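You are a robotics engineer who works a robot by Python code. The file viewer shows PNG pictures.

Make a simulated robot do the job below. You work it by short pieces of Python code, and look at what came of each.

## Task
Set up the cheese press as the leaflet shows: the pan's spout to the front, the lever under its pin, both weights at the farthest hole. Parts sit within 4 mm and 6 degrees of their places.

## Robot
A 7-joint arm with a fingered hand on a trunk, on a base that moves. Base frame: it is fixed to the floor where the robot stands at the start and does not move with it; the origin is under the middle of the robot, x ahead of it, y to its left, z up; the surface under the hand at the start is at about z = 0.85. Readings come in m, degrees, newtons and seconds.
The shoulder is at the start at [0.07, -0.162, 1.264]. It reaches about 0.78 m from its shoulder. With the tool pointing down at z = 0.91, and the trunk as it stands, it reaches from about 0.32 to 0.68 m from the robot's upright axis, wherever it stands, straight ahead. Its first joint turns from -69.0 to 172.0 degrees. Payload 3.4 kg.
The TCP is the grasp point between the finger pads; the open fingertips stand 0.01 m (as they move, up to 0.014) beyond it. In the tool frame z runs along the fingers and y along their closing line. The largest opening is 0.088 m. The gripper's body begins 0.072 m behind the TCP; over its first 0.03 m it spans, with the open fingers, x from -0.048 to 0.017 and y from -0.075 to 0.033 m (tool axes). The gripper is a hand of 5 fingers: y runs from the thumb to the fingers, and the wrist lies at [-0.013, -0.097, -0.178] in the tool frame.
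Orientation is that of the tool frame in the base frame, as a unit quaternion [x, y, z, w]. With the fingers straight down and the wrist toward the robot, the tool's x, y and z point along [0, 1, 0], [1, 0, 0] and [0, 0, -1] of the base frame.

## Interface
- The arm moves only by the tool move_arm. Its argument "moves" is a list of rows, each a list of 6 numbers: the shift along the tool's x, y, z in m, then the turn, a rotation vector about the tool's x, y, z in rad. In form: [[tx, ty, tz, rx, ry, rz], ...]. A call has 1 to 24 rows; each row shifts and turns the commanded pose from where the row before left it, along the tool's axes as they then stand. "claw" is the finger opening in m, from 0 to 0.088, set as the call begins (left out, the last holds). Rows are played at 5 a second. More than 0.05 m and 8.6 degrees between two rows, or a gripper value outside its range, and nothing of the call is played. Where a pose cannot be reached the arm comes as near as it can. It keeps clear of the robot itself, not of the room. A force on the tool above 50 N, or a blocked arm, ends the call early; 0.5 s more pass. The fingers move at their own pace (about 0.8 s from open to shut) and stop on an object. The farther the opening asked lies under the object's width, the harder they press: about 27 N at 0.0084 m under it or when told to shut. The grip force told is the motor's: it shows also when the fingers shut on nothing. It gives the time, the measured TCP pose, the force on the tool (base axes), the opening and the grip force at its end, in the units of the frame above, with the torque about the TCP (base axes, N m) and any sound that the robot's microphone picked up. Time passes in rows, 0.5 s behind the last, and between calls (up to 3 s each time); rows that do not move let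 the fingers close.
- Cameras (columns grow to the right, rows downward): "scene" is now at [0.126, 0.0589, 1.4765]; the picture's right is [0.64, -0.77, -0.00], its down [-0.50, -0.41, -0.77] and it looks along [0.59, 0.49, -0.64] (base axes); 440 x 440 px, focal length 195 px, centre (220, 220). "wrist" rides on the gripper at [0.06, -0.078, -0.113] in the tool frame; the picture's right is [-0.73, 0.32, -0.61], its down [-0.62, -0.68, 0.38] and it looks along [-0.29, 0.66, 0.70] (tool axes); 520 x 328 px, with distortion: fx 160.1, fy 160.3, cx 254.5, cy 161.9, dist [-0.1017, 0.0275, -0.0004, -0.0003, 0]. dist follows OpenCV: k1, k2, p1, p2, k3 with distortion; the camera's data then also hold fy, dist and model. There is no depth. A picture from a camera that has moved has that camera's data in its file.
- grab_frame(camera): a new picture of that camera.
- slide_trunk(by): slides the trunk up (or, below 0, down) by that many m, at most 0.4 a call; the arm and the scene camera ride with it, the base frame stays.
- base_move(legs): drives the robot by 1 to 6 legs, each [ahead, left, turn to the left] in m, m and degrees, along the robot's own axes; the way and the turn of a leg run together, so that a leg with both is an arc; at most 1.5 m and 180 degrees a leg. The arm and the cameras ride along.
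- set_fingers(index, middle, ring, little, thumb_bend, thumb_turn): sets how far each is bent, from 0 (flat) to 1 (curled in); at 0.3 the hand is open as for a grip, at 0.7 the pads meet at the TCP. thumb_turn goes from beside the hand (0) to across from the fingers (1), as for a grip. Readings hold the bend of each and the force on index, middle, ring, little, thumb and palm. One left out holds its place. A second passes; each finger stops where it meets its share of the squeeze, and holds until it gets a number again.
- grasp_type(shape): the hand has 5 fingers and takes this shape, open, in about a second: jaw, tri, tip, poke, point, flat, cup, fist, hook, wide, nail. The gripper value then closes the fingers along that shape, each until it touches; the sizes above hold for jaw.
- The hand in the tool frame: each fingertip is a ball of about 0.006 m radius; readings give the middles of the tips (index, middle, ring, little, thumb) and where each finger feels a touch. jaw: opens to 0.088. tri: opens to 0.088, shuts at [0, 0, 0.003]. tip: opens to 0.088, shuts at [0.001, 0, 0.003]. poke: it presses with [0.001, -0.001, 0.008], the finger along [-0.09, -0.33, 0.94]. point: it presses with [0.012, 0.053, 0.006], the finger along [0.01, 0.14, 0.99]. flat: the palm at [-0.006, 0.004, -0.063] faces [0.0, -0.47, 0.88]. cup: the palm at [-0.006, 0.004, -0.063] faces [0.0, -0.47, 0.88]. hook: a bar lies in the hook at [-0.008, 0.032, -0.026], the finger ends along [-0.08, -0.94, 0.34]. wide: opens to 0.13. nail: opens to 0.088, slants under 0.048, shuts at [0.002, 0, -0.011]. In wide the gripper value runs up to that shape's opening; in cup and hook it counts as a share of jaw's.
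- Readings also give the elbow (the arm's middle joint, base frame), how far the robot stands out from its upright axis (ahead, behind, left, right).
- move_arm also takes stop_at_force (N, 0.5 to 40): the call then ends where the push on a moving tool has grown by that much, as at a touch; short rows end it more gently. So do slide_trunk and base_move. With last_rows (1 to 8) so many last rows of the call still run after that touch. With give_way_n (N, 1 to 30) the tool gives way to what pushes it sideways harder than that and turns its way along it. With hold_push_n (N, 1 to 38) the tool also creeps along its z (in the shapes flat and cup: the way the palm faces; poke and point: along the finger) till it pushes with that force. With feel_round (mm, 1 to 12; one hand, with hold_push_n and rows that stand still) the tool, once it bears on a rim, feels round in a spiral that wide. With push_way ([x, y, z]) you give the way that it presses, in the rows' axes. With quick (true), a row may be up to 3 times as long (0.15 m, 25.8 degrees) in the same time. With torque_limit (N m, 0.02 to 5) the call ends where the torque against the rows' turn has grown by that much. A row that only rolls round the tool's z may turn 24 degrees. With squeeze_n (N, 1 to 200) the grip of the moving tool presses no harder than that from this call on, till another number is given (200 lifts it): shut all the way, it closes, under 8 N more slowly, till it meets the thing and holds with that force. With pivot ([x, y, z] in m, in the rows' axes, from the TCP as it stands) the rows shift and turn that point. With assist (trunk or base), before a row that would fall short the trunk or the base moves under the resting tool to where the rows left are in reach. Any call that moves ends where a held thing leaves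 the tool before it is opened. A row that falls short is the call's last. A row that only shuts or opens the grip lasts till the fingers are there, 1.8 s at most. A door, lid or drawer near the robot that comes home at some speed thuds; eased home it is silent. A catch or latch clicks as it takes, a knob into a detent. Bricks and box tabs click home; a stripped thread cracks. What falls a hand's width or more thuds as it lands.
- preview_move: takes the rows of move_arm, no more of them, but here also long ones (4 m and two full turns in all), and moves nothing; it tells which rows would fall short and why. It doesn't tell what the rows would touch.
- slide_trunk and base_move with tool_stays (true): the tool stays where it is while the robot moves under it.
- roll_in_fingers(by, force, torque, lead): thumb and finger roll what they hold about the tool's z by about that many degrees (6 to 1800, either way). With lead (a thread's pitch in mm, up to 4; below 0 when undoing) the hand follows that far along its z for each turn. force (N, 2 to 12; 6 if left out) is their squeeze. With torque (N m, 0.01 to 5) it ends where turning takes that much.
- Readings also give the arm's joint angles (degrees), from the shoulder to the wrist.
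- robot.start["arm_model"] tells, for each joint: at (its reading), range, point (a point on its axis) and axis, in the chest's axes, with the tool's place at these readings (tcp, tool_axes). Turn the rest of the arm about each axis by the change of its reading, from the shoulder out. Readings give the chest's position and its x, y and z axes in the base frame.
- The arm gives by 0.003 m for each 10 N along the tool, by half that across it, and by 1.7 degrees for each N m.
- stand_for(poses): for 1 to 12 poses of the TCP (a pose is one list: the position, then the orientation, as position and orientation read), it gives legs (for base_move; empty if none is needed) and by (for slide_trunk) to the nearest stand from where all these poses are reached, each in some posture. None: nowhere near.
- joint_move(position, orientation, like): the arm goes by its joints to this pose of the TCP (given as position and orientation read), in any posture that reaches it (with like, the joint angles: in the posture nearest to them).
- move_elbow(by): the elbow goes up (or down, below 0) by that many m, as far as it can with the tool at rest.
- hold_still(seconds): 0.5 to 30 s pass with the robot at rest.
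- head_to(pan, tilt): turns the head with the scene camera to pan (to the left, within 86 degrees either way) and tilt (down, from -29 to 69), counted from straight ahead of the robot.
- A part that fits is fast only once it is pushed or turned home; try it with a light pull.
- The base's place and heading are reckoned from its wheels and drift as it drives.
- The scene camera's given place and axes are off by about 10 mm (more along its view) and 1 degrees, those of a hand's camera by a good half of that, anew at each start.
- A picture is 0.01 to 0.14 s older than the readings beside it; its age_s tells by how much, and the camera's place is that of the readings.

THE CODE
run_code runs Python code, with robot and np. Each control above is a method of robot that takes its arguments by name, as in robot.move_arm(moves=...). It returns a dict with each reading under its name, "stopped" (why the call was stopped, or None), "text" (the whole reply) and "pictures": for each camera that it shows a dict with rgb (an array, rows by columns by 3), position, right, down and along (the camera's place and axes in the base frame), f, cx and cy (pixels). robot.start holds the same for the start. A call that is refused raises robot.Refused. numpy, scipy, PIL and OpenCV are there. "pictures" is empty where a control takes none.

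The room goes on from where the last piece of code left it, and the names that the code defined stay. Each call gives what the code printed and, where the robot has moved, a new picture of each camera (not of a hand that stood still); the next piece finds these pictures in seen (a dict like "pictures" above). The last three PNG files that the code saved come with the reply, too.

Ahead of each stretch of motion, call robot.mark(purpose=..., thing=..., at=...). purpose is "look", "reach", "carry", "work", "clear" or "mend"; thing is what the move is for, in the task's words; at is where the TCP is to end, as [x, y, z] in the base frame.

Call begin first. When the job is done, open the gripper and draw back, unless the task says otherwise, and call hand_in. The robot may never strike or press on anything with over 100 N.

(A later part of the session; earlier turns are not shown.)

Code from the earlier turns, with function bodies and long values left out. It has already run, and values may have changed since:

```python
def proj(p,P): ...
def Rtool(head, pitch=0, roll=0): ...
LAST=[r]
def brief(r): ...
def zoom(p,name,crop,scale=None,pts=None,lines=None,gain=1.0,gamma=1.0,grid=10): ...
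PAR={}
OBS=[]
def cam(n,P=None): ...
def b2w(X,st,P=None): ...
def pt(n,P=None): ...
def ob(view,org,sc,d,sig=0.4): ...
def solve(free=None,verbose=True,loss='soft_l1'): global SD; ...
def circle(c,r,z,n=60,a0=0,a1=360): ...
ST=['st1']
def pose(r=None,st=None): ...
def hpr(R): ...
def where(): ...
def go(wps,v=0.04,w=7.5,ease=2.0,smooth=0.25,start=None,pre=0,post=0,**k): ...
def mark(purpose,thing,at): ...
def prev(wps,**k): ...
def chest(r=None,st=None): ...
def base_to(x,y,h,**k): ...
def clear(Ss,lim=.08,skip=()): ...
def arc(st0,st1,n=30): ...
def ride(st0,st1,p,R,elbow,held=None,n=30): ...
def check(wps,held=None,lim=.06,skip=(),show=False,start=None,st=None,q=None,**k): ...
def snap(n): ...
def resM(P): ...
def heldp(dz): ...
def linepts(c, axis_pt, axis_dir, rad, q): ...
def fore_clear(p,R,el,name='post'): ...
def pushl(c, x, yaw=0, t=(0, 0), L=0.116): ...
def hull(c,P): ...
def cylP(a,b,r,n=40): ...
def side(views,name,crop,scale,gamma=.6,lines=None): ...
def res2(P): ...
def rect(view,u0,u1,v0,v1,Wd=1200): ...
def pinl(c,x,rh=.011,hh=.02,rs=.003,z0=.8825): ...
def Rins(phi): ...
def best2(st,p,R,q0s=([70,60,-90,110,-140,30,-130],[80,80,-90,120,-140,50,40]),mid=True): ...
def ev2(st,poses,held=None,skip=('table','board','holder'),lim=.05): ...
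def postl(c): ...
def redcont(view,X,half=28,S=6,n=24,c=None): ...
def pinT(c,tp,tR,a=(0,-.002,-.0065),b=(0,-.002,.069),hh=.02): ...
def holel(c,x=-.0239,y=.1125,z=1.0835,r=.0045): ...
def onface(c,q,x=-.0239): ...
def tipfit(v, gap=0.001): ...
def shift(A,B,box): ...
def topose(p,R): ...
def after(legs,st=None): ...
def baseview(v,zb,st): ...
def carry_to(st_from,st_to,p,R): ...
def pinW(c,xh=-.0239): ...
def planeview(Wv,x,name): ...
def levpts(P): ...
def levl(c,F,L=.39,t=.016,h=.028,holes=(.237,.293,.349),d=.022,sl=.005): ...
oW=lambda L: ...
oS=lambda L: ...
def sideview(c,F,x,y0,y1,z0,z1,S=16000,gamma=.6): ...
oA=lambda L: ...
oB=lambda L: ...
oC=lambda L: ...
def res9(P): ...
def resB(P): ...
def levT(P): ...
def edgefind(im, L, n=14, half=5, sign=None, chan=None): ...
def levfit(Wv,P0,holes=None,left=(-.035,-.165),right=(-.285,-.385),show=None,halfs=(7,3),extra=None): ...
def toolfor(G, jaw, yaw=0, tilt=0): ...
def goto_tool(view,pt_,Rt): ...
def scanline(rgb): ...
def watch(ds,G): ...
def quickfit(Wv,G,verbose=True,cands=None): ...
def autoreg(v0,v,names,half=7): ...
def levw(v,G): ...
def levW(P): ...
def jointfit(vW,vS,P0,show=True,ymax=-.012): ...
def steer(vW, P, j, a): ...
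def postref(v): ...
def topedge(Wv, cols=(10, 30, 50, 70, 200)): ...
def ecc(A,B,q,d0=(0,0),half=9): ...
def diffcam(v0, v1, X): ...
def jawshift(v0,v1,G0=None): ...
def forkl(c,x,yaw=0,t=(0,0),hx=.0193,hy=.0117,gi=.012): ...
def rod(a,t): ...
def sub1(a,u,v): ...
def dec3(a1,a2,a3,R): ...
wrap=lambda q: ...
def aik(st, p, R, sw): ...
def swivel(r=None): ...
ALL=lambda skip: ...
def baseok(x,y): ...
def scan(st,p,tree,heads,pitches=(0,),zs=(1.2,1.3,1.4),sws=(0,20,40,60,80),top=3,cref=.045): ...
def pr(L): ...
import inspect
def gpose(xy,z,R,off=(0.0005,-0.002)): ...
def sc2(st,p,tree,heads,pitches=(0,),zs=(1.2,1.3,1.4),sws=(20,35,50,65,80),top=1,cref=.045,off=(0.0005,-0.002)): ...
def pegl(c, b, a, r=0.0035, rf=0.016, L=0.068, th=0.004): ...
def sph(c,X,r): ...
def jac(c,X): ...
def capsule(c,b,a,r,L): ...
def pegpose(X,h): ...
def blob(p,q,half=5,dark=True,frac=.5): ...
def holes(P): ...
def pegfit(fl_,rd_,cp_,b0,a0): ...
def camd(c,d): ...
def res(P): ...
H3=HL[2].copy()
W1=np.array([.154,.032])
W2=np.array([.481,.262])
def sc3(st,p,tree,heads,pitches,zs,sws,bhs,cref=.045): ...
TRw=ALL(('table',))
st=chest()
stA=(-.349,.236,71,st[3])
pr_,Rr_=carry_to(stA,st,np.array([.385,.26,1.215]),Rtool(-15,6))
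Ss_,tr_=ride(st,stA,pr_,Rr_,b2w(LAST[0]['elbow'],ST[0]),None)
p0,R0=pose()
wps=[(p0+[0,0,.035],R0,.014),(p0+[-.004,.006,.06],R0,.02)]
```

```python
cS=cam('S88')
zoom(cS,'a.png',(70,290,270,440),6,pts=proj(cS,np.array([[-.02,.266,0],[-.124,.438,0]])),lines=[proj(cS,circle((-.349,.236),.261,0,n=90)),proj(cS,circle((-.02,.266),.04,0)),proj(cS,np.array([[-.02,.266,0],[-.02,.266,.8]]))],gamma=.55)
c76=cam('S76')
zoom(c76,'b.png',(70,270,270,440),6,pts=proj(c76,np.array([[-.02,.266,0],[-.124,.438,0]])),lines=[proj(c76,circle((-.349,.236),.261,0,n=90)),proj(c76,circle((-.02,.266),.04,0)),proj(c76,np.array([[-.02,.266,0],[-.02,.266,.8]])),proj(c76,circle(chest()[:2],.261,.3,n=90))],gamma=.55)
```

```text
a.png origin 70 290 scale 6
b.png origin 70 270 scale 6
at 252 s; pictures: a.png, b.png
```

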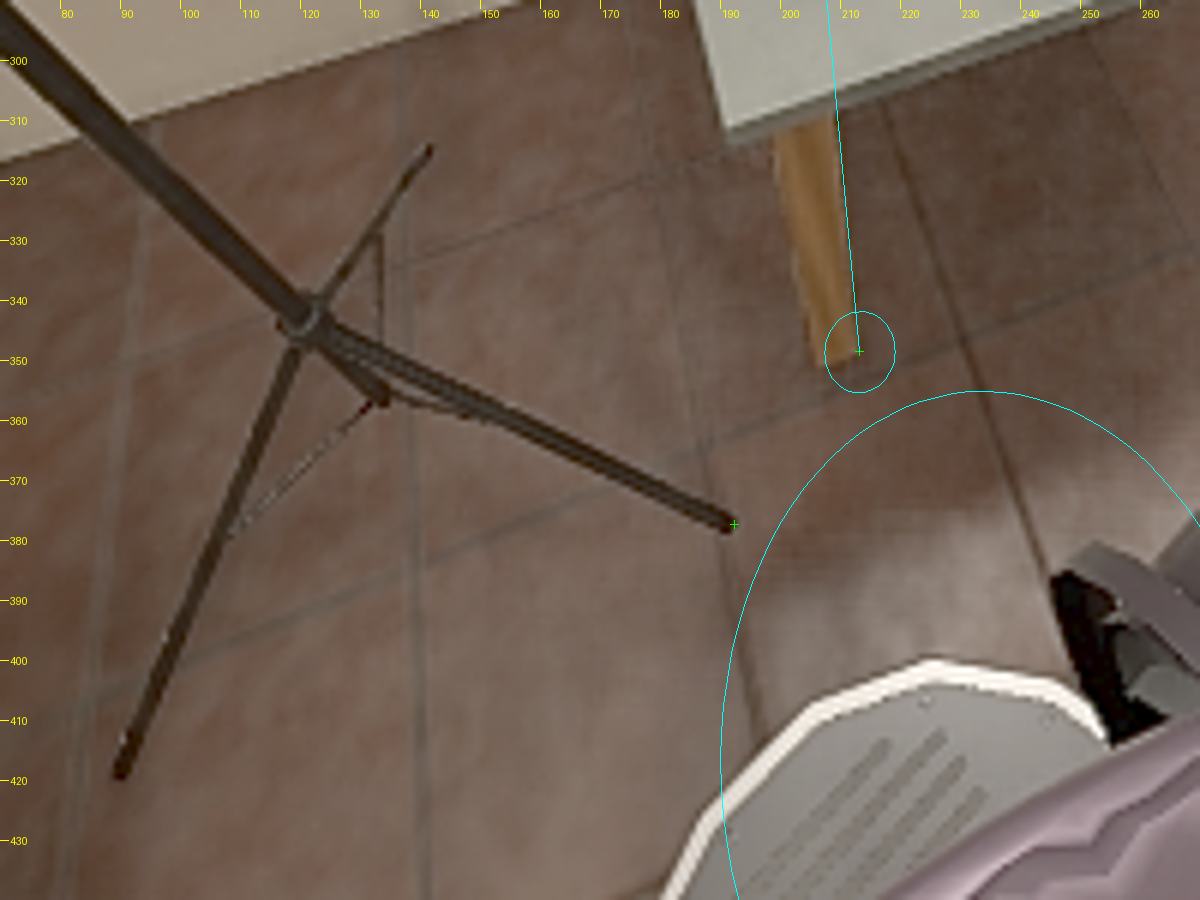

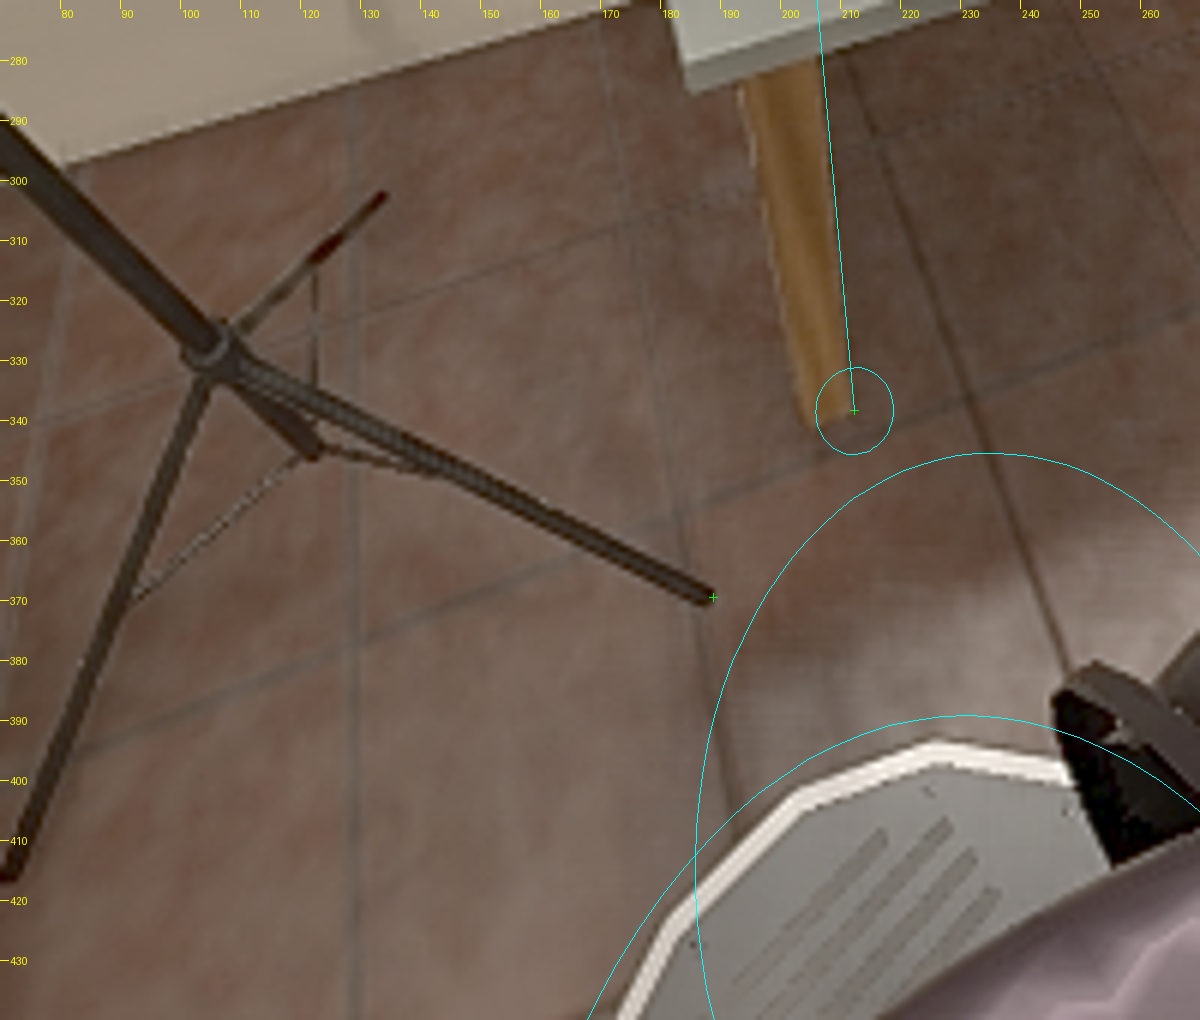

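```python
def baseok(x,y):
    d=min(np.hypot(x+.024,y-np.clip(y,.262,.315)),np.hypot(x+.124,y-.438)-.012)-.261; return d if x<=-.25 else -1
for b in [(-.335,.215),(-.32,.195),(-.31,.175)]:
    print(b,round(baseok(*b),3))
    for bh in (70,78,86):
        for sw in (15,40,65):
            a=sc3(b,np.r_[W2,.868],TRw,(-30,-20,-10),(4,8),(1.18,1.22,1.25,1.28),(sw,),(bh,))
            print('  w2',a['B'])
        print('      w1',sc3(b,np.r_[W1,.867],TRw,(-90,-105,-120),(0,),(1.3,1.37,1.44),(50,65,80),(bh,))['B'])
```

```text
(-0.335, 0.215) 0.034
  w2 [(0.88, 'bh', 70, 'z', 1.18, 'h', -30, 4, 'sw', 15, 'm', 15, 0.035, [54, 71, -73, 30, -121, 54, -105])]
  w2 [(1.16, 'bh', 70, 'z', 1.22, 'h', -20, 8, 'sw', 40, 'm', 18, 0.047, [57, 72, -102, 34, -112, 37, -98])]
  w2 [(0.9, 'bh', 70, 'z', 1.25, 'h', -10, 8, 'sw', 65, 'm', 12, 0.064, [58, 67, -127, 27, -83, 19, -111])]
      w1 [(1.72, 'bh', 70, 'z', 1.44, 'h', -120, 0, 'sw', 65, 'm', 26, 0.07, [-14, 64, -56, 51, -85, 54, -17])]
  w2 [(1.12, 'bh', 78, 'z', 1.22, 'h', -20, 8, 'sw', 15, 'm', 15, 0.046, [5, 75, -24, 33, -130, 41, -107])]
  w2 [(0.82, 'bh', 78, 'z', 1.22, 'h', -20, 8, 'sw', 40, 'm', 11, 0.059, [26, 79, -69, 33, -111, 35, -100])]
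  w2 [(0.89, 'bh', 78, 'z', 1.22, 'h', -20, 8, 'sw', 65, 'm', 12, 0.065, [60, 78, -126, 33, -89, 27, -98])]
      w1 [(1.72, 'bh', 78, 'z', 1.44, 'h', -120, 0, 'sw', 80, 'm', 28, 0.07, [-23, 62, -57, 46, -70, 48, -25])]
  w2 [(1.24, 'bh', 86, 'z', 1.22, 'h', -10, 8, 'sw', 15, 'm', 17, 0.053, [-34, 71, 16, 32, -121, 32, -125])]
  w2 [(0.95, 'bh', 86, 'z', 1.22, 'h', -10, 8, 'sw', 40, 'm', 13, 0.064, [-36, 77, -6, 32, -102, 25, -119])]
  w2 [(0.65, 'bh', 86, 'z', 1.22, 'h', -20, 8, 'sw', 65, 'm', 8, 0.065, [5, 82, -71, 27, -82, 26, -108])]
      w1 [(1.48, 'bh', 86, 'z', 1.44, 'h', -120, 0, 'sw', 80, 'm', 23, 0.06, [-35, 55, -41, 38, -67, 49, -32])]
(-0.32, 0.195) 0.039
  w2 [(0.92, 'bh', 70, 'z', 1.25, 'h', -20, 8, 'sw', 15, 'm', 19, 0.037, [36, 67, -58, 34, -135, 43, -98])]
  w2 [(1.29, 'bh', 70, 'z', 1.25, 'h', -20, 8, 'sw', 40, 'm', 19, 0.052, [53, 69, -99, 34, -117, 37, -91])]
  w2 [(0.9, 'bh', 70, 'z', 1.25, 'h', -10, 4, 'sw', 65, 'm', 12, 0.058, [67, 68, -135, 33, -81, 22, -111])]
      w1 [(1.71, 'bh', 70, 'z', 1.44, 'h', -120, 0, 'sw', 65, 'm', 25, 0.07, [-13, 65, -58, 58, -87, 53, -10])]
  w2 [(1.15, 'bh', 78, 'z', 1.25, 'h', -20, 8, 'sw', 15, 'm', 18, 0.046, [9, 72, -30, 34, -135, 42, -100])]
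  w2 [(1.06, 'bh', 78, 'z', 1.25, 'h', -20, 8, 'sw', 40, 'm', 14, 0.062, [27, 76, -72, 34, -117, 35, -92])]
  w2 [(1.12, 'bh', 78, 'z', 1.25, 'h', -20, 8, 'sw', 65, 'm', 15, 0.065, [54, 75, -122, 34, -97, 28, -88])]
      w1 [(1.72, 'bh', 78, 'z', 1.44, 'h', -120, 0, 'sw', 65, 'm', 28, 0.07, [-32, 60, -36, 55, -88, 53, -14])]
  w2 [(1.23, 'bh', 86, 'z', 1.25, 'h', -10, 8, 'sw', 15, 'm', 20, 0.05, [-28, 69, 9, 35, -130, 32, -114])]
  w2 [(1.05, 'bh', 86, 'z', 1.25, 'h', -20, 8, 'sw', 40, 'm', 14, 0.065, [-11, 76, -32, 30, -113, 33, -99])]
  w2 [(0.81, 'bh', 86, 'z', 1.25, 'h', -20, 8, 'sw', 65, 'm', 11, 0.065, [13, 79, -80, 30, -92, 26, -95])]
      w1 [(1.72, 'bh', 86, 'z', 1.44, 'h', -120, 0, 'sw', 80, 'm', 28, 0.07, [-38, 58, -40, 49, -72, 47, -22])]
(-0.31, 0.175) 0.038
  w2 [(1.02, 'bh', 70, 'z', 1.28, 'h', -10, 8, 'sw', 15, 'm', 19, 0.041, [31, 65, -55, 34, -137, 35, -102])]
  w2 [(1.36, 'bh', 70, 'z', 1.28, 'h', -10, 8, 'sw', 40, 'm', 19, 0.057, [46, 66, -93, 34, -121, 29, -93])]
  w2 [(1.23, 'bh', 70, 'z', 1.28, 'h', -10, 8, 'sw', 65, 'm', 17, 0.064, [61, 64, -130, 34, -104, 22, -86])]
      w1 [(1.71, 'bh', 70, 'z', 1.44, 'h', -120, 0, 'sw', 65, 'm', 23, 0.07, [-8, 67, -64, 62, -88, 53, -5])]
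  w2 [(1.18, 'bh', 78, 'z', 1.25, 'h', -30, 8, 'sw', 15, 'm', 16, 0.048, [24, 69, -46, 31, -135, 51, -91])]
  w2 [(1.28, 'bh', 78, 'z', 1.28, 'h', -10, 8, 'sw', 40, 'm', 17, 0.064, [22, 73, -67, 34, -122, 27, -95])]
  w2 [(1.28, 'bh', 78, 'z', 1.28, 'h', -10, 8, 'sw', 65, 'm', 17, 0.064, [44, 73, -113, 34, -105, 20, -87])]
      w1 [(1.72, 'bh', 78, 'z', 1.44, 'h', -120, 0, 'sw', 65, 'm', 28, 0.07, [-31, 62, -39, 60, -89, 53, -8])]
  w2 [(1.2, 'bh', 86, 'z', 1.25, 'h', -20, 4, 'sw', 15, 'm', 16, 0.053, [-14, 72, -5, 31, -126, 42, -108])]
  w2 [(1.11, 'bh', 86, 'z', 1.28, 'h', -10, 8, 'sw', 40, 'm', 15, 0.064, [-9, 73, -35, 30, -116, 24, -102])]
  w2 [(1.05, 'bh', 86, 'z', 1.28, 'h', -10, 8, 'sw', 65, 'm', 14, 0.064, [10, 76, -77, 30, -98, 18, -96])]
      w1 [(1.73, 'bh', 86, 'z', 1.44, 'h', -120, 0, 'sw', 80, 'm', 29, 0.07, [-37, 61, -42, 55, -75, 46, -15])]
at 252 s; pictures: none, as the robot has not moved
```

```python
st=chest(); st1_=(-.40,.195,71,st[3]); p0,R0=pose()
Ss_,tr_=ride(st,st1_,p0,R0,b2w(LAST[0]['elbow'],ST[0]),None); print(clear(Ss_,.12),tr_[-1],min(baseok(a[0],a[1]) for a in arc(st,st1_)))
mark('reach','weight',np.r_[W2,.868])
r=base_to(*st1_[:3]); print(chest())
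snap(89); cW=cam('W89'); cS=cam('S89')
nmL=['hFL','hFR','hBR','hBL','w2','w1','dlTL','dlBL','tabBL','tabFL','scrBL','scrFL','ptBL','ptFL']
zoom(cW,'a.png',(0,0,520,328),2,pts=proj(cW,np.array([pt(n) for n in nmL])),grid=50)
zoom(cS,'b.png',(0,0,440,440),2,pts=proj(cS,np.array([pt(n) for n in nmL]+[[-.02,.266,0],[-.124,.438,0]])),grid=50)
```

```text
{'lever': (0.115, 'step', 0, 'sphere', 2), 'peg2': (0.055, 'step', 0, 'sphere', 2), 'wall': (0.093, 'step', 29, 'sphere', 2)} [0.3928 0.2869 1.2032] 0.09472952016393793
leg [-0.003 -0.244 52.612]
stopped: None | time 254.3 | position [1.0285, 0.3566, 1.2025] | force [0.4, 0.3, -0.1] | wrist_torque [0.01, 0.03, -0.02] | width 0.0458 | grip_force 0.0 | finger forces [0.0, 0.0, 0.0, 0.0, 0.1, 0.0] | joint angles [-2.3, 84.8, 24.4, 62.6, -130.5, 75.1, -137.4] | elbow [0.6744, 0.2956, 1.3073] | robot x, y, heading [0.2361, 0.487, 55.2] | trunk travel left (down, up) [-0.812, 0.128]
  at [0.4006 0.2866 1.2025] head/pitch/roll [-2.1  3.1  2.5]
(np.float64(-0.39243775682388615), np.float64(0.19247745075018866), np.float64(71.18752494659785), np.float64(1.3261))
a.png origin 0 0 scale 2
b.png origin 0 0 scale 2
at 254 s; pictures: scene, wrist, a.png, b.png
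```

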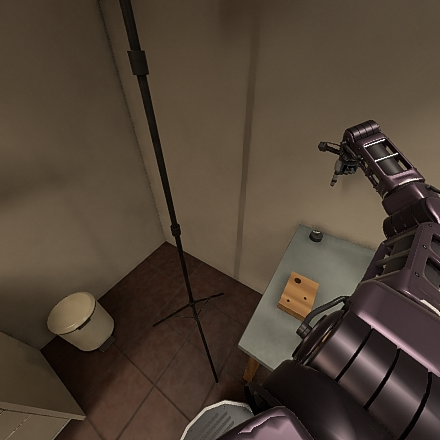

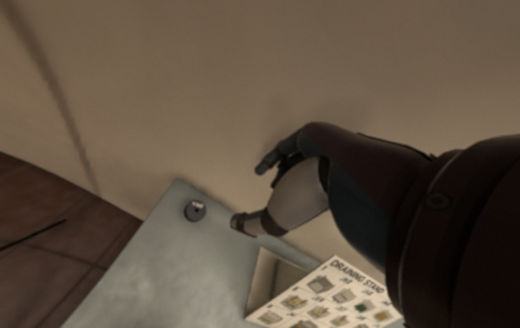

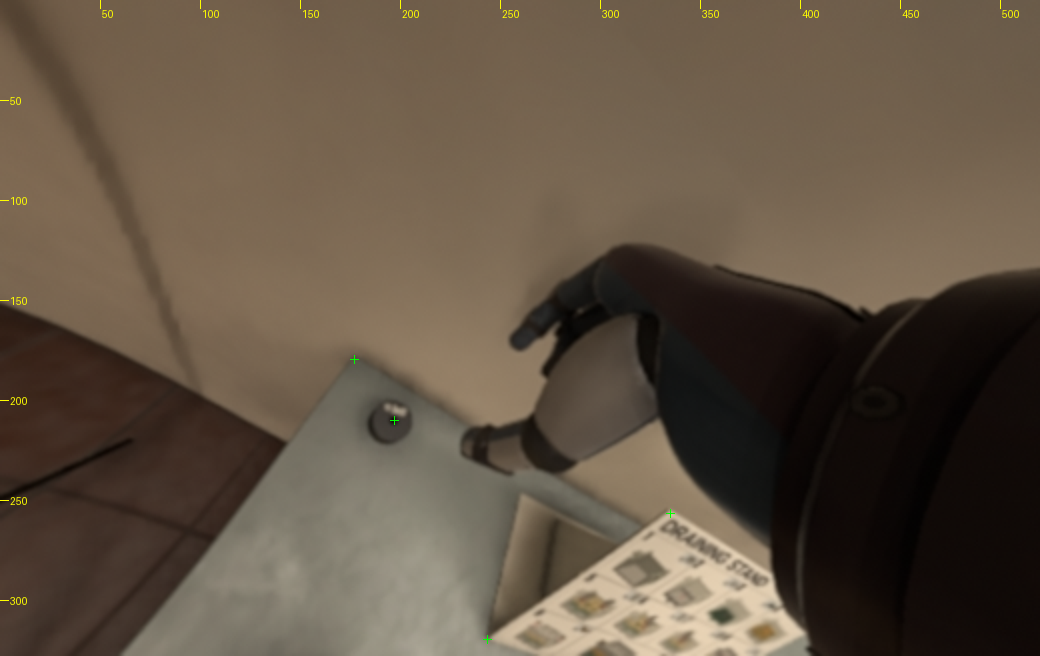

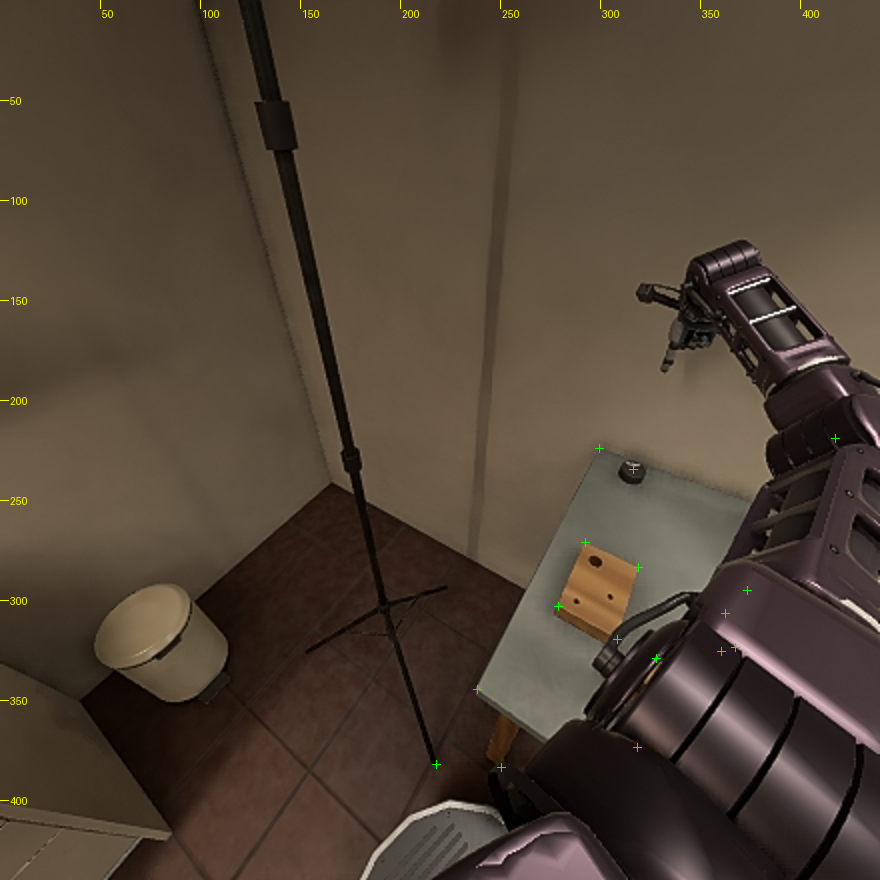

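```python
zoom(cS,'a.png',(200,215,380,400),6,pts=proj(cS,np.array([pt(n) for n in nmL]+[[-.02,.266,0],[-.124,.438,0]])),gamma=.7)
zoom(cW,'b.png',(160,170,230,230),16,pts=proj(cW,np.array([pt(n) for n in nmL])),gamma=.7)
zoom(cW,'c.png',(0,130,360,328),3,pts=proj(cW,np.array([pt(n) for n in nmL])),gamma=.7,grid=20,lines=[proj(cW,np.c_[np.full(20,.543),np.linspace(.3,1.2,20),np.zeros(20)]),proj(cW,np.c_[np.full(20,.543),np.linspace(-.1,.35,20),np.full(20,.852)])])
print({n:pt(n).round(4) for n in ['tabBL','tabFL','w2','dlTL','dlBL','dlKR']})
```

```text
a.png origin 200 215 scale 6
b.png origin 160 170 scale 16
c.png origin 0 130 scale 3
{'tabBL': array([0.5362, 0.3528, 0.8517]), 'tabFL': array([-0.1157,  0.3526,  0.8511]), 'w2': array([0.4813, 0.2621, 0.8748]), 'dlTL': array([0.4441, 0.0123, 1.1158]), 'dlBL': array([0.2946, 0.0127, 0.8547]), 'dlKR': array([ 0.4887, -0.4048,  0.8518])}
at 254 s; pictures: a.png, b.png, c.png
```

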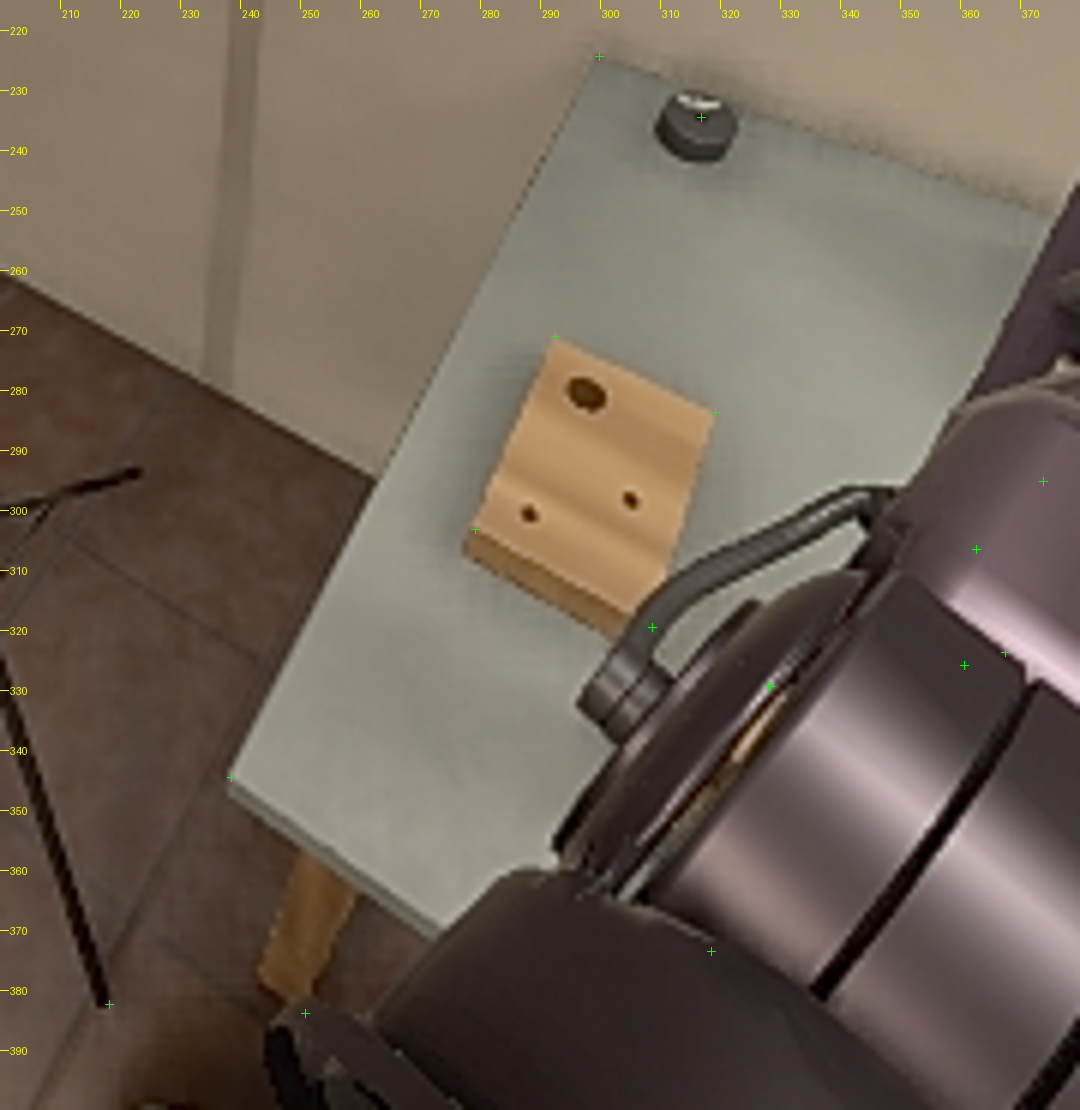

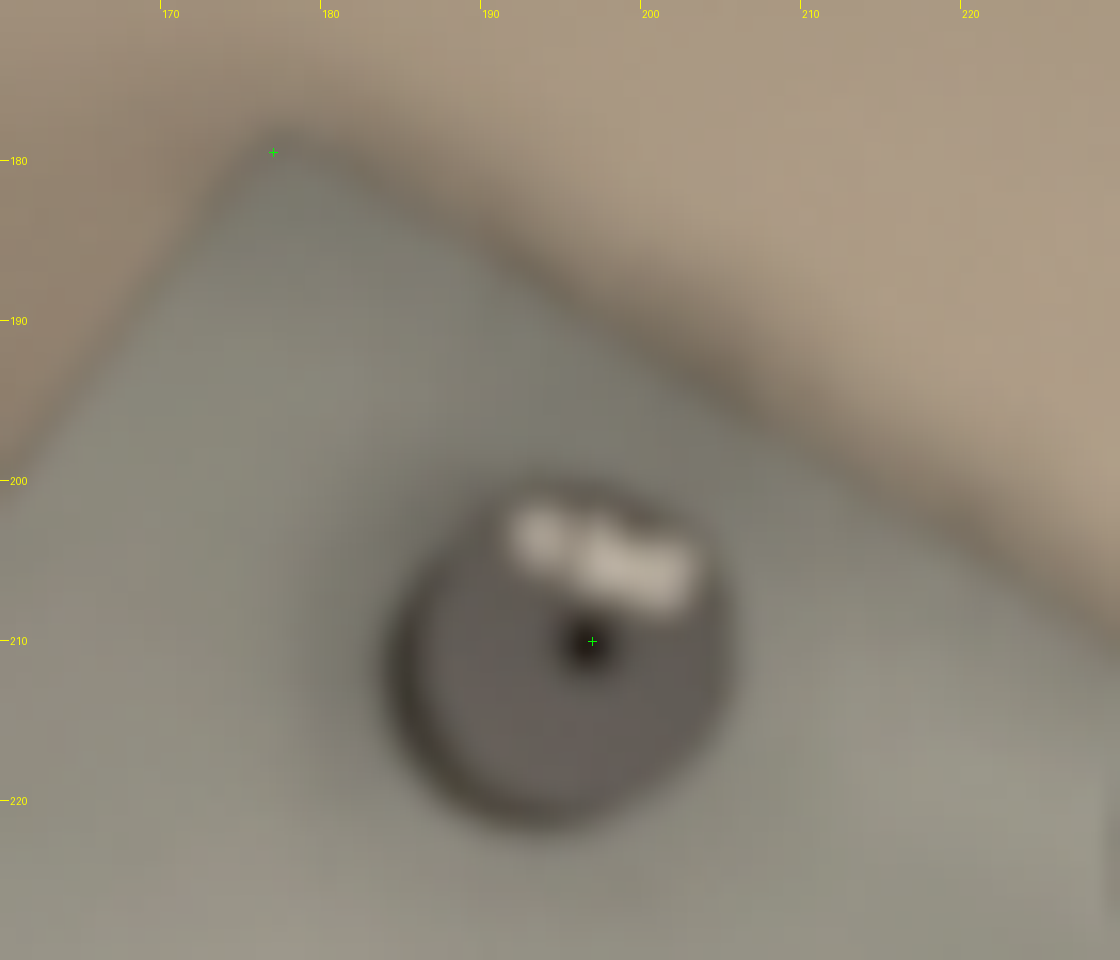

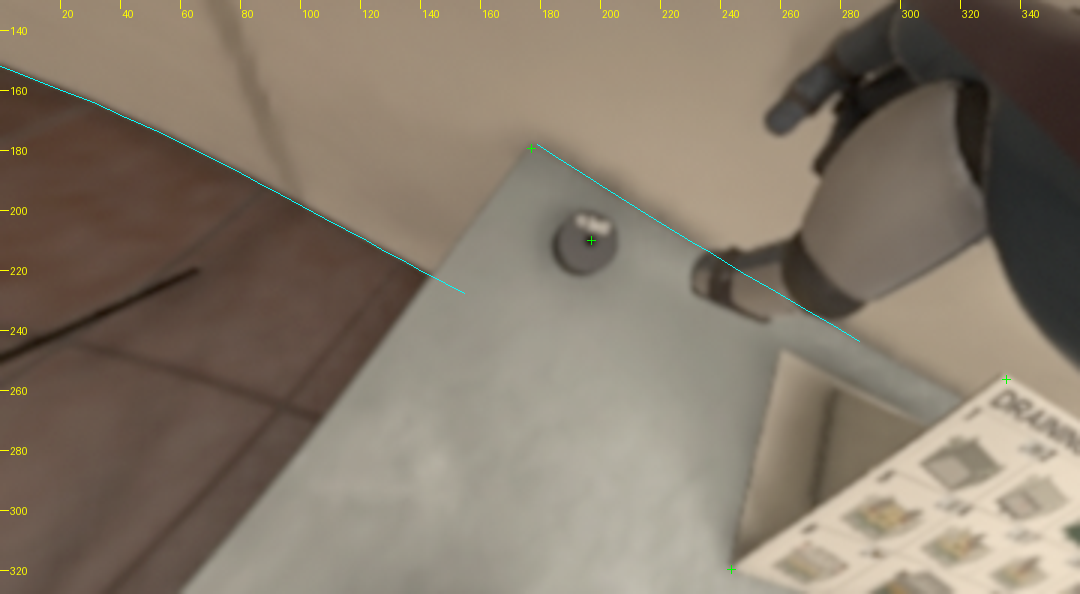

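```python
ob('S89',(200,215),6,{'hBL':(554,339,.6),'hBR':(717,411,.6),'hFL':(470,528,.7),'tabFL':(229,782,.6),'tabBL':(598,55,1.),'w2':(700,117,.5)})
hw2=blob(W89,(196.7,210.3),3)[0]; print(hw2)
ob('W89',(0,0),1,{'w2':(*hw2,.3)}); ob('W89',(0,130),3,{'dlTL':(1005,372,.8),'dlBL':(731,569,.8)})
solve(free=[ST[0],'v_S89','v_W89','p_w2'],verbose=False)
for v_ in ['S89','W89']:
    print(v_,[(o[1],np.round(proj(cam(v_),pt(o[1]))[0]-[o[2],o[3]],1).tolist()) for o in OBS if o[0]==v_],PAR['v_'+v_].round(4))
print(ST[0],chest(),pt('w2'),SD['p_w2']); where(); print('swivel',swivel())
W2=pt('w2')[:2].copy(); st=chest()
dB=np.array([-.318-st[0],.192-st[1],0]); dZ=-.08
RW2=Rtool(-22,7)
a=(np.r_[W2,1.02]-dB+[-.012,0,0],RW2); b=(np.r_[W2,.868]-dB-[0,0,dZ],RW2)
q=check([a],show=True); r=prev([a]); r=prev([a,b])
check([(np.r_[W2,.868],RW2)],start=(a[0]+dB+[0,0,dZ],RW2),st=(st[0]+dB[0],st[1]+dB[1],st[2],st[3]+dZ),q=q,show=True,skip=('table',),lim=.08)
```

```text
[196.7478 210.2537]
S89 [('hBL', [0.0, -0.5]), ('hBR', [-0.5, 0.3]), ('hFL', [0.7, 0.3]), ('tabFL', [0.5, -0.4]), ('tabBL', [-0.3, 0.3]), ('w2', [-0.0, 0.1])] [ 0.0001 -0.      0.0001  0.0002  0.0003 -0.0003]
W89 [('w2', [-0.1, -0.1]), ('dlTL', [0.0, 1.6]), ('dlBL', [0.1, -0.5])] [-0.0001  0.0001 -0.0001  0.     -0.0001  0.0005]
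st9 (np.float64(-0.39272072258036217), np.float64(0.19444273928463335), np.float64(70.93928701148735), np.float64(1.3261)) [0.4803 0.2614 0.8748] [0.0012 0.0011 0.0005]
  at [0.4007 0.2852 1.2025] head/pitch/roll [-2.4  3.1  2.5]
swivel -22.01007712959416
[  -7.   84.   26.   62. -130.   74. -136.] 0.0 [0.08 0.13 1.31]
[ -12.   82.   27.   64. -133.   72. -130.] 0.0 [0.08 0.13 1.29]
[ -16.   82.   24.   65. -134.   69. -121.] 0.0 [0.08 0.12 1.29]
[ -14.   82.   12.   65. -135.   65. -111.] 0.0 [0.08 0.12 1.29]
[  -3.   78.    0.   62. -141.   65. -106.] 0.0 [0.07 0.13 1.26]
[   3.   75.   -7.   59. -145.   65. -102.] 0.0 [0.07 0.14 1.25]
[   6.   75.  -11.   58. -145.   64. -100.] 0.0 [0.07 0.15 1.24]
clear {} end q [   6.   75.  -11.   58. -145.   64. -100.] elbow [0.07 0.15 1.24]
7 rows: every row is in reach
9 rows: every row is in reach
[   9.   74.  -15.   56. -145.   62. -100.] 0.0 [0.15 0.15 1.16]
[  15.   70.  -20.   49. -147.   58. -101.] 0.0 [0.15 0.16 1.14]
[  22.   66.  -26.   39. -148.   52. -103.] 0.0 [0.14 0.19 1.13]
[  26.   65.  -30.   35. -147.   50. -104.] 0.0 [0.14 0.2  1.13]
clear {'post': (0.021, 'step', 1, 'sphere', 22), 'wall': (0.011, 'step', 3, 'sphere', 2), 'pin': (0.052, 'step', 1, 'sphere', 22), 'lever': (0.038, 'step', 1, 'sphere', 22)} end q [  26.   65.  -30.   35. -147.   50. -104.] elbow [0.14 0.2  1.13]
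at 254 s; pictures: scene, wrist
```

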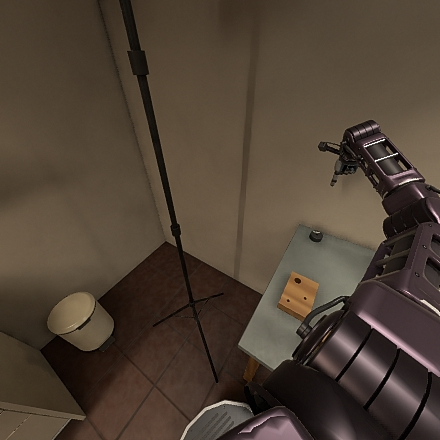

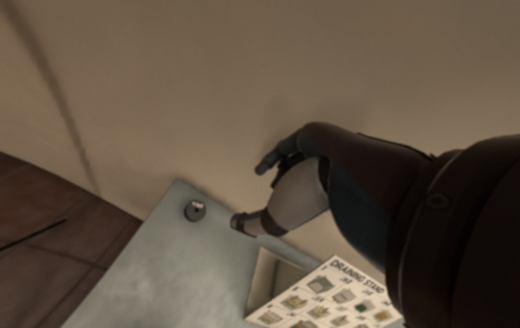

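```python
r=robot.grasp_type(shape='tri'); brief(r)
r=go([a],claw=.072,squeeze_n=22); print('swivel',swivel(),b2w(r['elbow'],ST[0]))
st=chest(); p_,R_=pose()
for sw in (-20,0,20,40,55):
    print(sw,[(round(s[0]),s[1].round().tolist(),s[2].round(3).tolist()) for s in aik(st,p_,R_,sw) if s[1][5]>0 and s[1][1]<90][:1])
```

```text
stopped: None | time 255.2 | position [1.0271, 0.3564, 1.2036] | force [0.5, 0.4, -0.6] | wrist_torque [0.03, 0.02, -0.02] | width 0.0774 | grip_force 0.1 | finger forces [0.0, 0.1, 0.1, 0.1, 0.0, 0.0] | joint angles [-2.2, 84.8, 24.2, 62.3, -130.3, 74.8, -137.6] | elbow [0.6743, 0.2963, 1.3097] | robot x, y, heading [0.236, 0.4871, 55.3] | trunk travel left (down, up) [-0.812, 0.128]
stopped: None | time 257.9 | position [1.0162, 0.3361, 1.0193] | force [0.4, -1.0, -0.2] | wrist_torque [0.01, 0.04, -0.01] | width 0.0696 | grip_force 0.1 | finger forces [0.0, 0.0, 0.0, 0.1, 0.0, 0.0] | joint angles [5.9, 71.8, -5.2, 57.2, -149.1, 65.0, -103.9] | elbow [0.6688, 0.3172, 1.2321] | robot x, y, heading [0.236, 0.4871, 55.3] | trunk travel left (down, up) [-0.812, 0.128]
   extra: {"joints allow a turn about the tool's z of": [30.0, -40.0]}
  at [0.3944 0.2621 1.0193] head/pitch/roll [-21.8   6.9  -0.2]
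swivel -10.201043878139485 [0.0652 0.1497 1.2321]
-20 [(8, [6.0, 67.0, 4.0, 56.0, -156.0, 67.0, -110.0], [0.061, 0.154, 1.215])]
0 [(19, [9.0, 75.0, -16.0, 56.0, -143.0, 62.0, -100.0], [0.072, 0.149, 1.25])]
20 [(26, [37.0, 82.0, -62.0, 56.0, -130.0, 55.0, -92.0], [0.081, 0.158, 1.285])]
40 [(9, [96.0, 80.0, -138.0, 56.0, -118.0, 46.0, -84.0], [0.086, 0.177, 1.316])]
55 [(-19, [110.0, 75.0, -166.0, 56.0, -108.0, 39.0, -80.0], [0.088, 0.199, 1.335])]
at 258 s; pictures: scene, wrist
```

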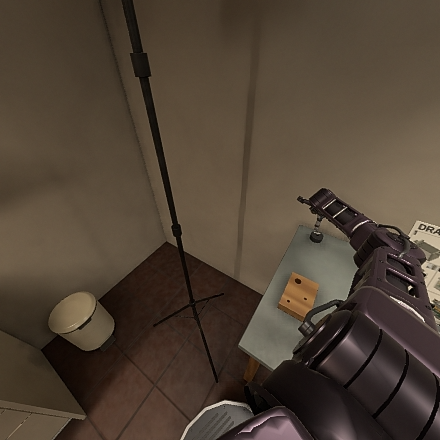

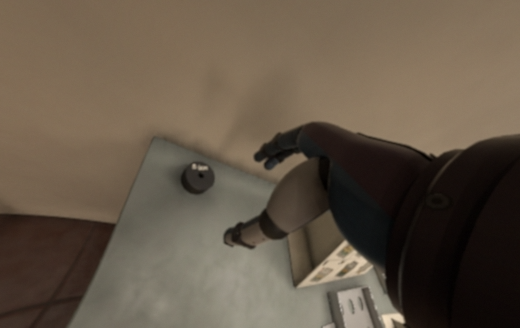

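```python
snap(90)
dB=np.array([-.318-st[0],.192-st[1],0]); print(dB)
for sw in (-10,15,25,32):
    q=[s for s in aik(st,p_,R_,sw) if s[1][5]>0 and s[1][1]<90][0]
    for dZ in (-.06,-.08):
        print(sw,q[2].round(3),dZ,end=' ')
        check([(np.r_[W2,.868],RW2)],start=(p_+dB+[0,0,dZ],R_),st=(st[0]+dB[0],st[1]+dB[1],st[2],st[3]+dZ),q=q[1],skip=('table','wall'),lim=.09)
cW=cam('W90')
zoom(cW,'b.png',(170,150,230,205),18,pts=proj(cW,pt('w2')),gamma=.7,lines=[proj(cW,circle(W2,.0285,.875)),proj(cW,circle(W2,.0285,.852))])
```

```text
[ 0.0772 -0.0021  0.    ]
-10 [0.067 0.15  1.232] -0.06 clear {'post': (0.035, 'step', 1, 'sphere', 22), 'pin': (0.064, 'step', 1, 'sphere', 21), 'lever': (0.052, 'step', 1, 'sphere', 22)} end q [  32.   59.  -31.   22. -150.   43. -108.] elbow [0.13 0.23 1.14]
-10 [0.067 0.15  1.232] -0.08 clear {'post': (0.021, 'step', 1, 'sphere', 22), 'pin': (0.052, 'step', 1, 'sphere', 21), 'lever': (0.038, 'step', 1, 'sphere', 22)} end q [  25.   63.  -27.   34. -149.   49. -105.] elbow [0.14 0.2  1.13]
15 [0.079 0.154 1.277] -0.06 clear {'post': (0.05, 'step', 2, 'sphere', 22), 'lever': (0.066, 'step', 2, 'sphere', 22), 'pin': (0.082, 'step', 2, 'sphere', 22)} end q [  36.   61.  -53.   22. -135.   41. -104.] elbow [0.14 0.23 1.15]
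15 [0.079 0.154 1.277] -0.08 clear {'post': (0.036, 'step', 2, 'sphere', 22), 'pin': (0.067, 'step', 2, 'sphere', 22), 'lever': (0.053, 'step', 2, 'sphere', 22)} end q [  33.   67.  -52.   33. -136.   46.  -99.] elbow [0.15 0.2  1.14]
25 [0.083 0.162 1.294] -0.06 clear {'post': (0.06, 'step', 3, 'sphere', 22), 'lever': (0.076, 'step', 3, 'sphere', 22)} end q [  44.   63.  -83.   22. -116.   37.  -99.] elbow [0.14 0.23 1.15]
25 [0.083 0.162 1.294] -0.08 clear {'post': (0.049, 'step', 3, 'sphere', 22), 'lever': (0.066, 'step', 3, 'sphere', 22), 'pin': (0.08, 'step', 3, 'sphere', 22)} end q [  47.   69.  -85.   33. -120.   41.  -93.] elbow [0.15 0.21 1.16]
32 [0.085 0.168 1.305] -0.06 clear {'post': (0.065, 'step', 3, 'sphere', 22), 'lever': (0.081, 'step', 3, 'sphere', 22)} end q [  51.   63. -105.   22. -102.   34.  -97.] elbow [0.14 0.24 1.16]
32 [0.085 0.168 1.305] -0.08 clear {'post': (0.058, 'step', 3, 'sphere', 22), 'lever': (0.075, 'step', 3, 'sphere', 22), 'pin': (0.089, 'step', 3, 'sphere', 22)} end q [  57.   69. -108.   33. -109.   37.  -90.] elbow [0.15 0.22 1.17]
b.png origin 170 150 scale 18
at 258 s; pictures: b.png
```

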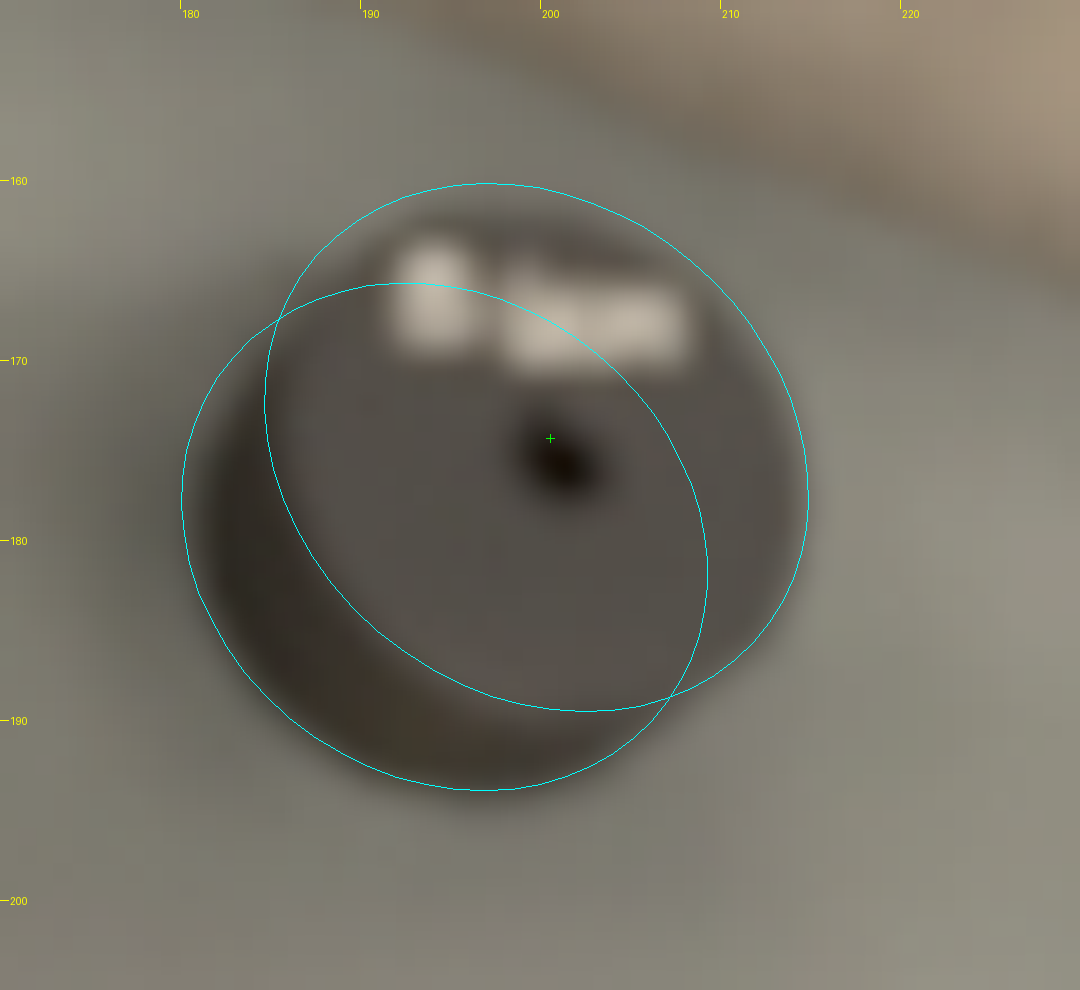

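```python
r=robot.move_elbow(by=.065); brief(r); where(); print('swivel',swivel(),b2w(r['elbow'],ST[0]))
r=base_to(-.322,.193,71); print(chest())
snap(91); cW=cam('W91'); cS=cam('S91')
zoom(cW,'a.png',(120,130,320,290),6,pts=proj(cW,np.array([pt(n) for n in nmL])),gamma=.7,lines=[proj(cW,circle(W2,.0275,.875))])
zoom(cS,'b.png',(150,170,400,440),4,pts=proj(cS,np.array([pt(n) for n in nmL]+[[-.02,.266,0],[-.124,.438,0]])),gamma=.7)
```

```text
stopped: None | time 260.0 | position [1.0171, 0.3369, 1.0198] | force [1.0, 0.3, -0.1] | wrist_torque [-0.03, 0.0, -0.01] | width 0.0696 | grip_force 0.0 | finger forces [0.0, 0.0, 0.0, 0.0, 0.0, 0.0] | joint angles [60.3, 83.4, -90.2, 57.4, -126.9, 53.2, -88.4] | elbow [0.6876, 0.3228, 1.2952] | robot x, y, heading [0.236, 0.4871, 55.3] | trunk travel left (down, up) [-0.812, 0.128]
  at [0.3951 0.2631 1.0198] head/pitch/roll [-21.8   7.   -0.1]
swivel 25.27443198123499 [0.0818 0.1602 1.2952]
leg [ 0.022 -0.072 -0.039]
stopped: None | time 261.8 | position [1.0874, 0.3112, 1.0197] | force [-1.0, 0.2, 0.2] | wrist_torque [-0.02, 0.02, -0.02] | width 0.0696 | grip_force 0.1 | finger forces [0.0, 0.0, 0.1, 0.1, 0.1, 0.1] | joint angles [60.2, 83.5, -90.0, 57.4, -127.0, 53.2, -88.4] | elbow [0.761, 0.2999, 1.2948] | robot x, y, heading [0.306, 0.4614, 54.8] | trunk travel left (down, up) [-0.814, 0.126]
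  at [0.4697 0.2575 1.0197] head/pitch/roll [-21.9   7.   -0.3]
(np.float64(-0.320426695573631), np.float64(0.19081732080533545), np.float64(70.53928701148735), np.float64(1.3276))
a.png origin 120 130 scale 6
b.png origin 150 170 scale 4
at 262 s; pictures: scene, wrist, a.png, b.png
```

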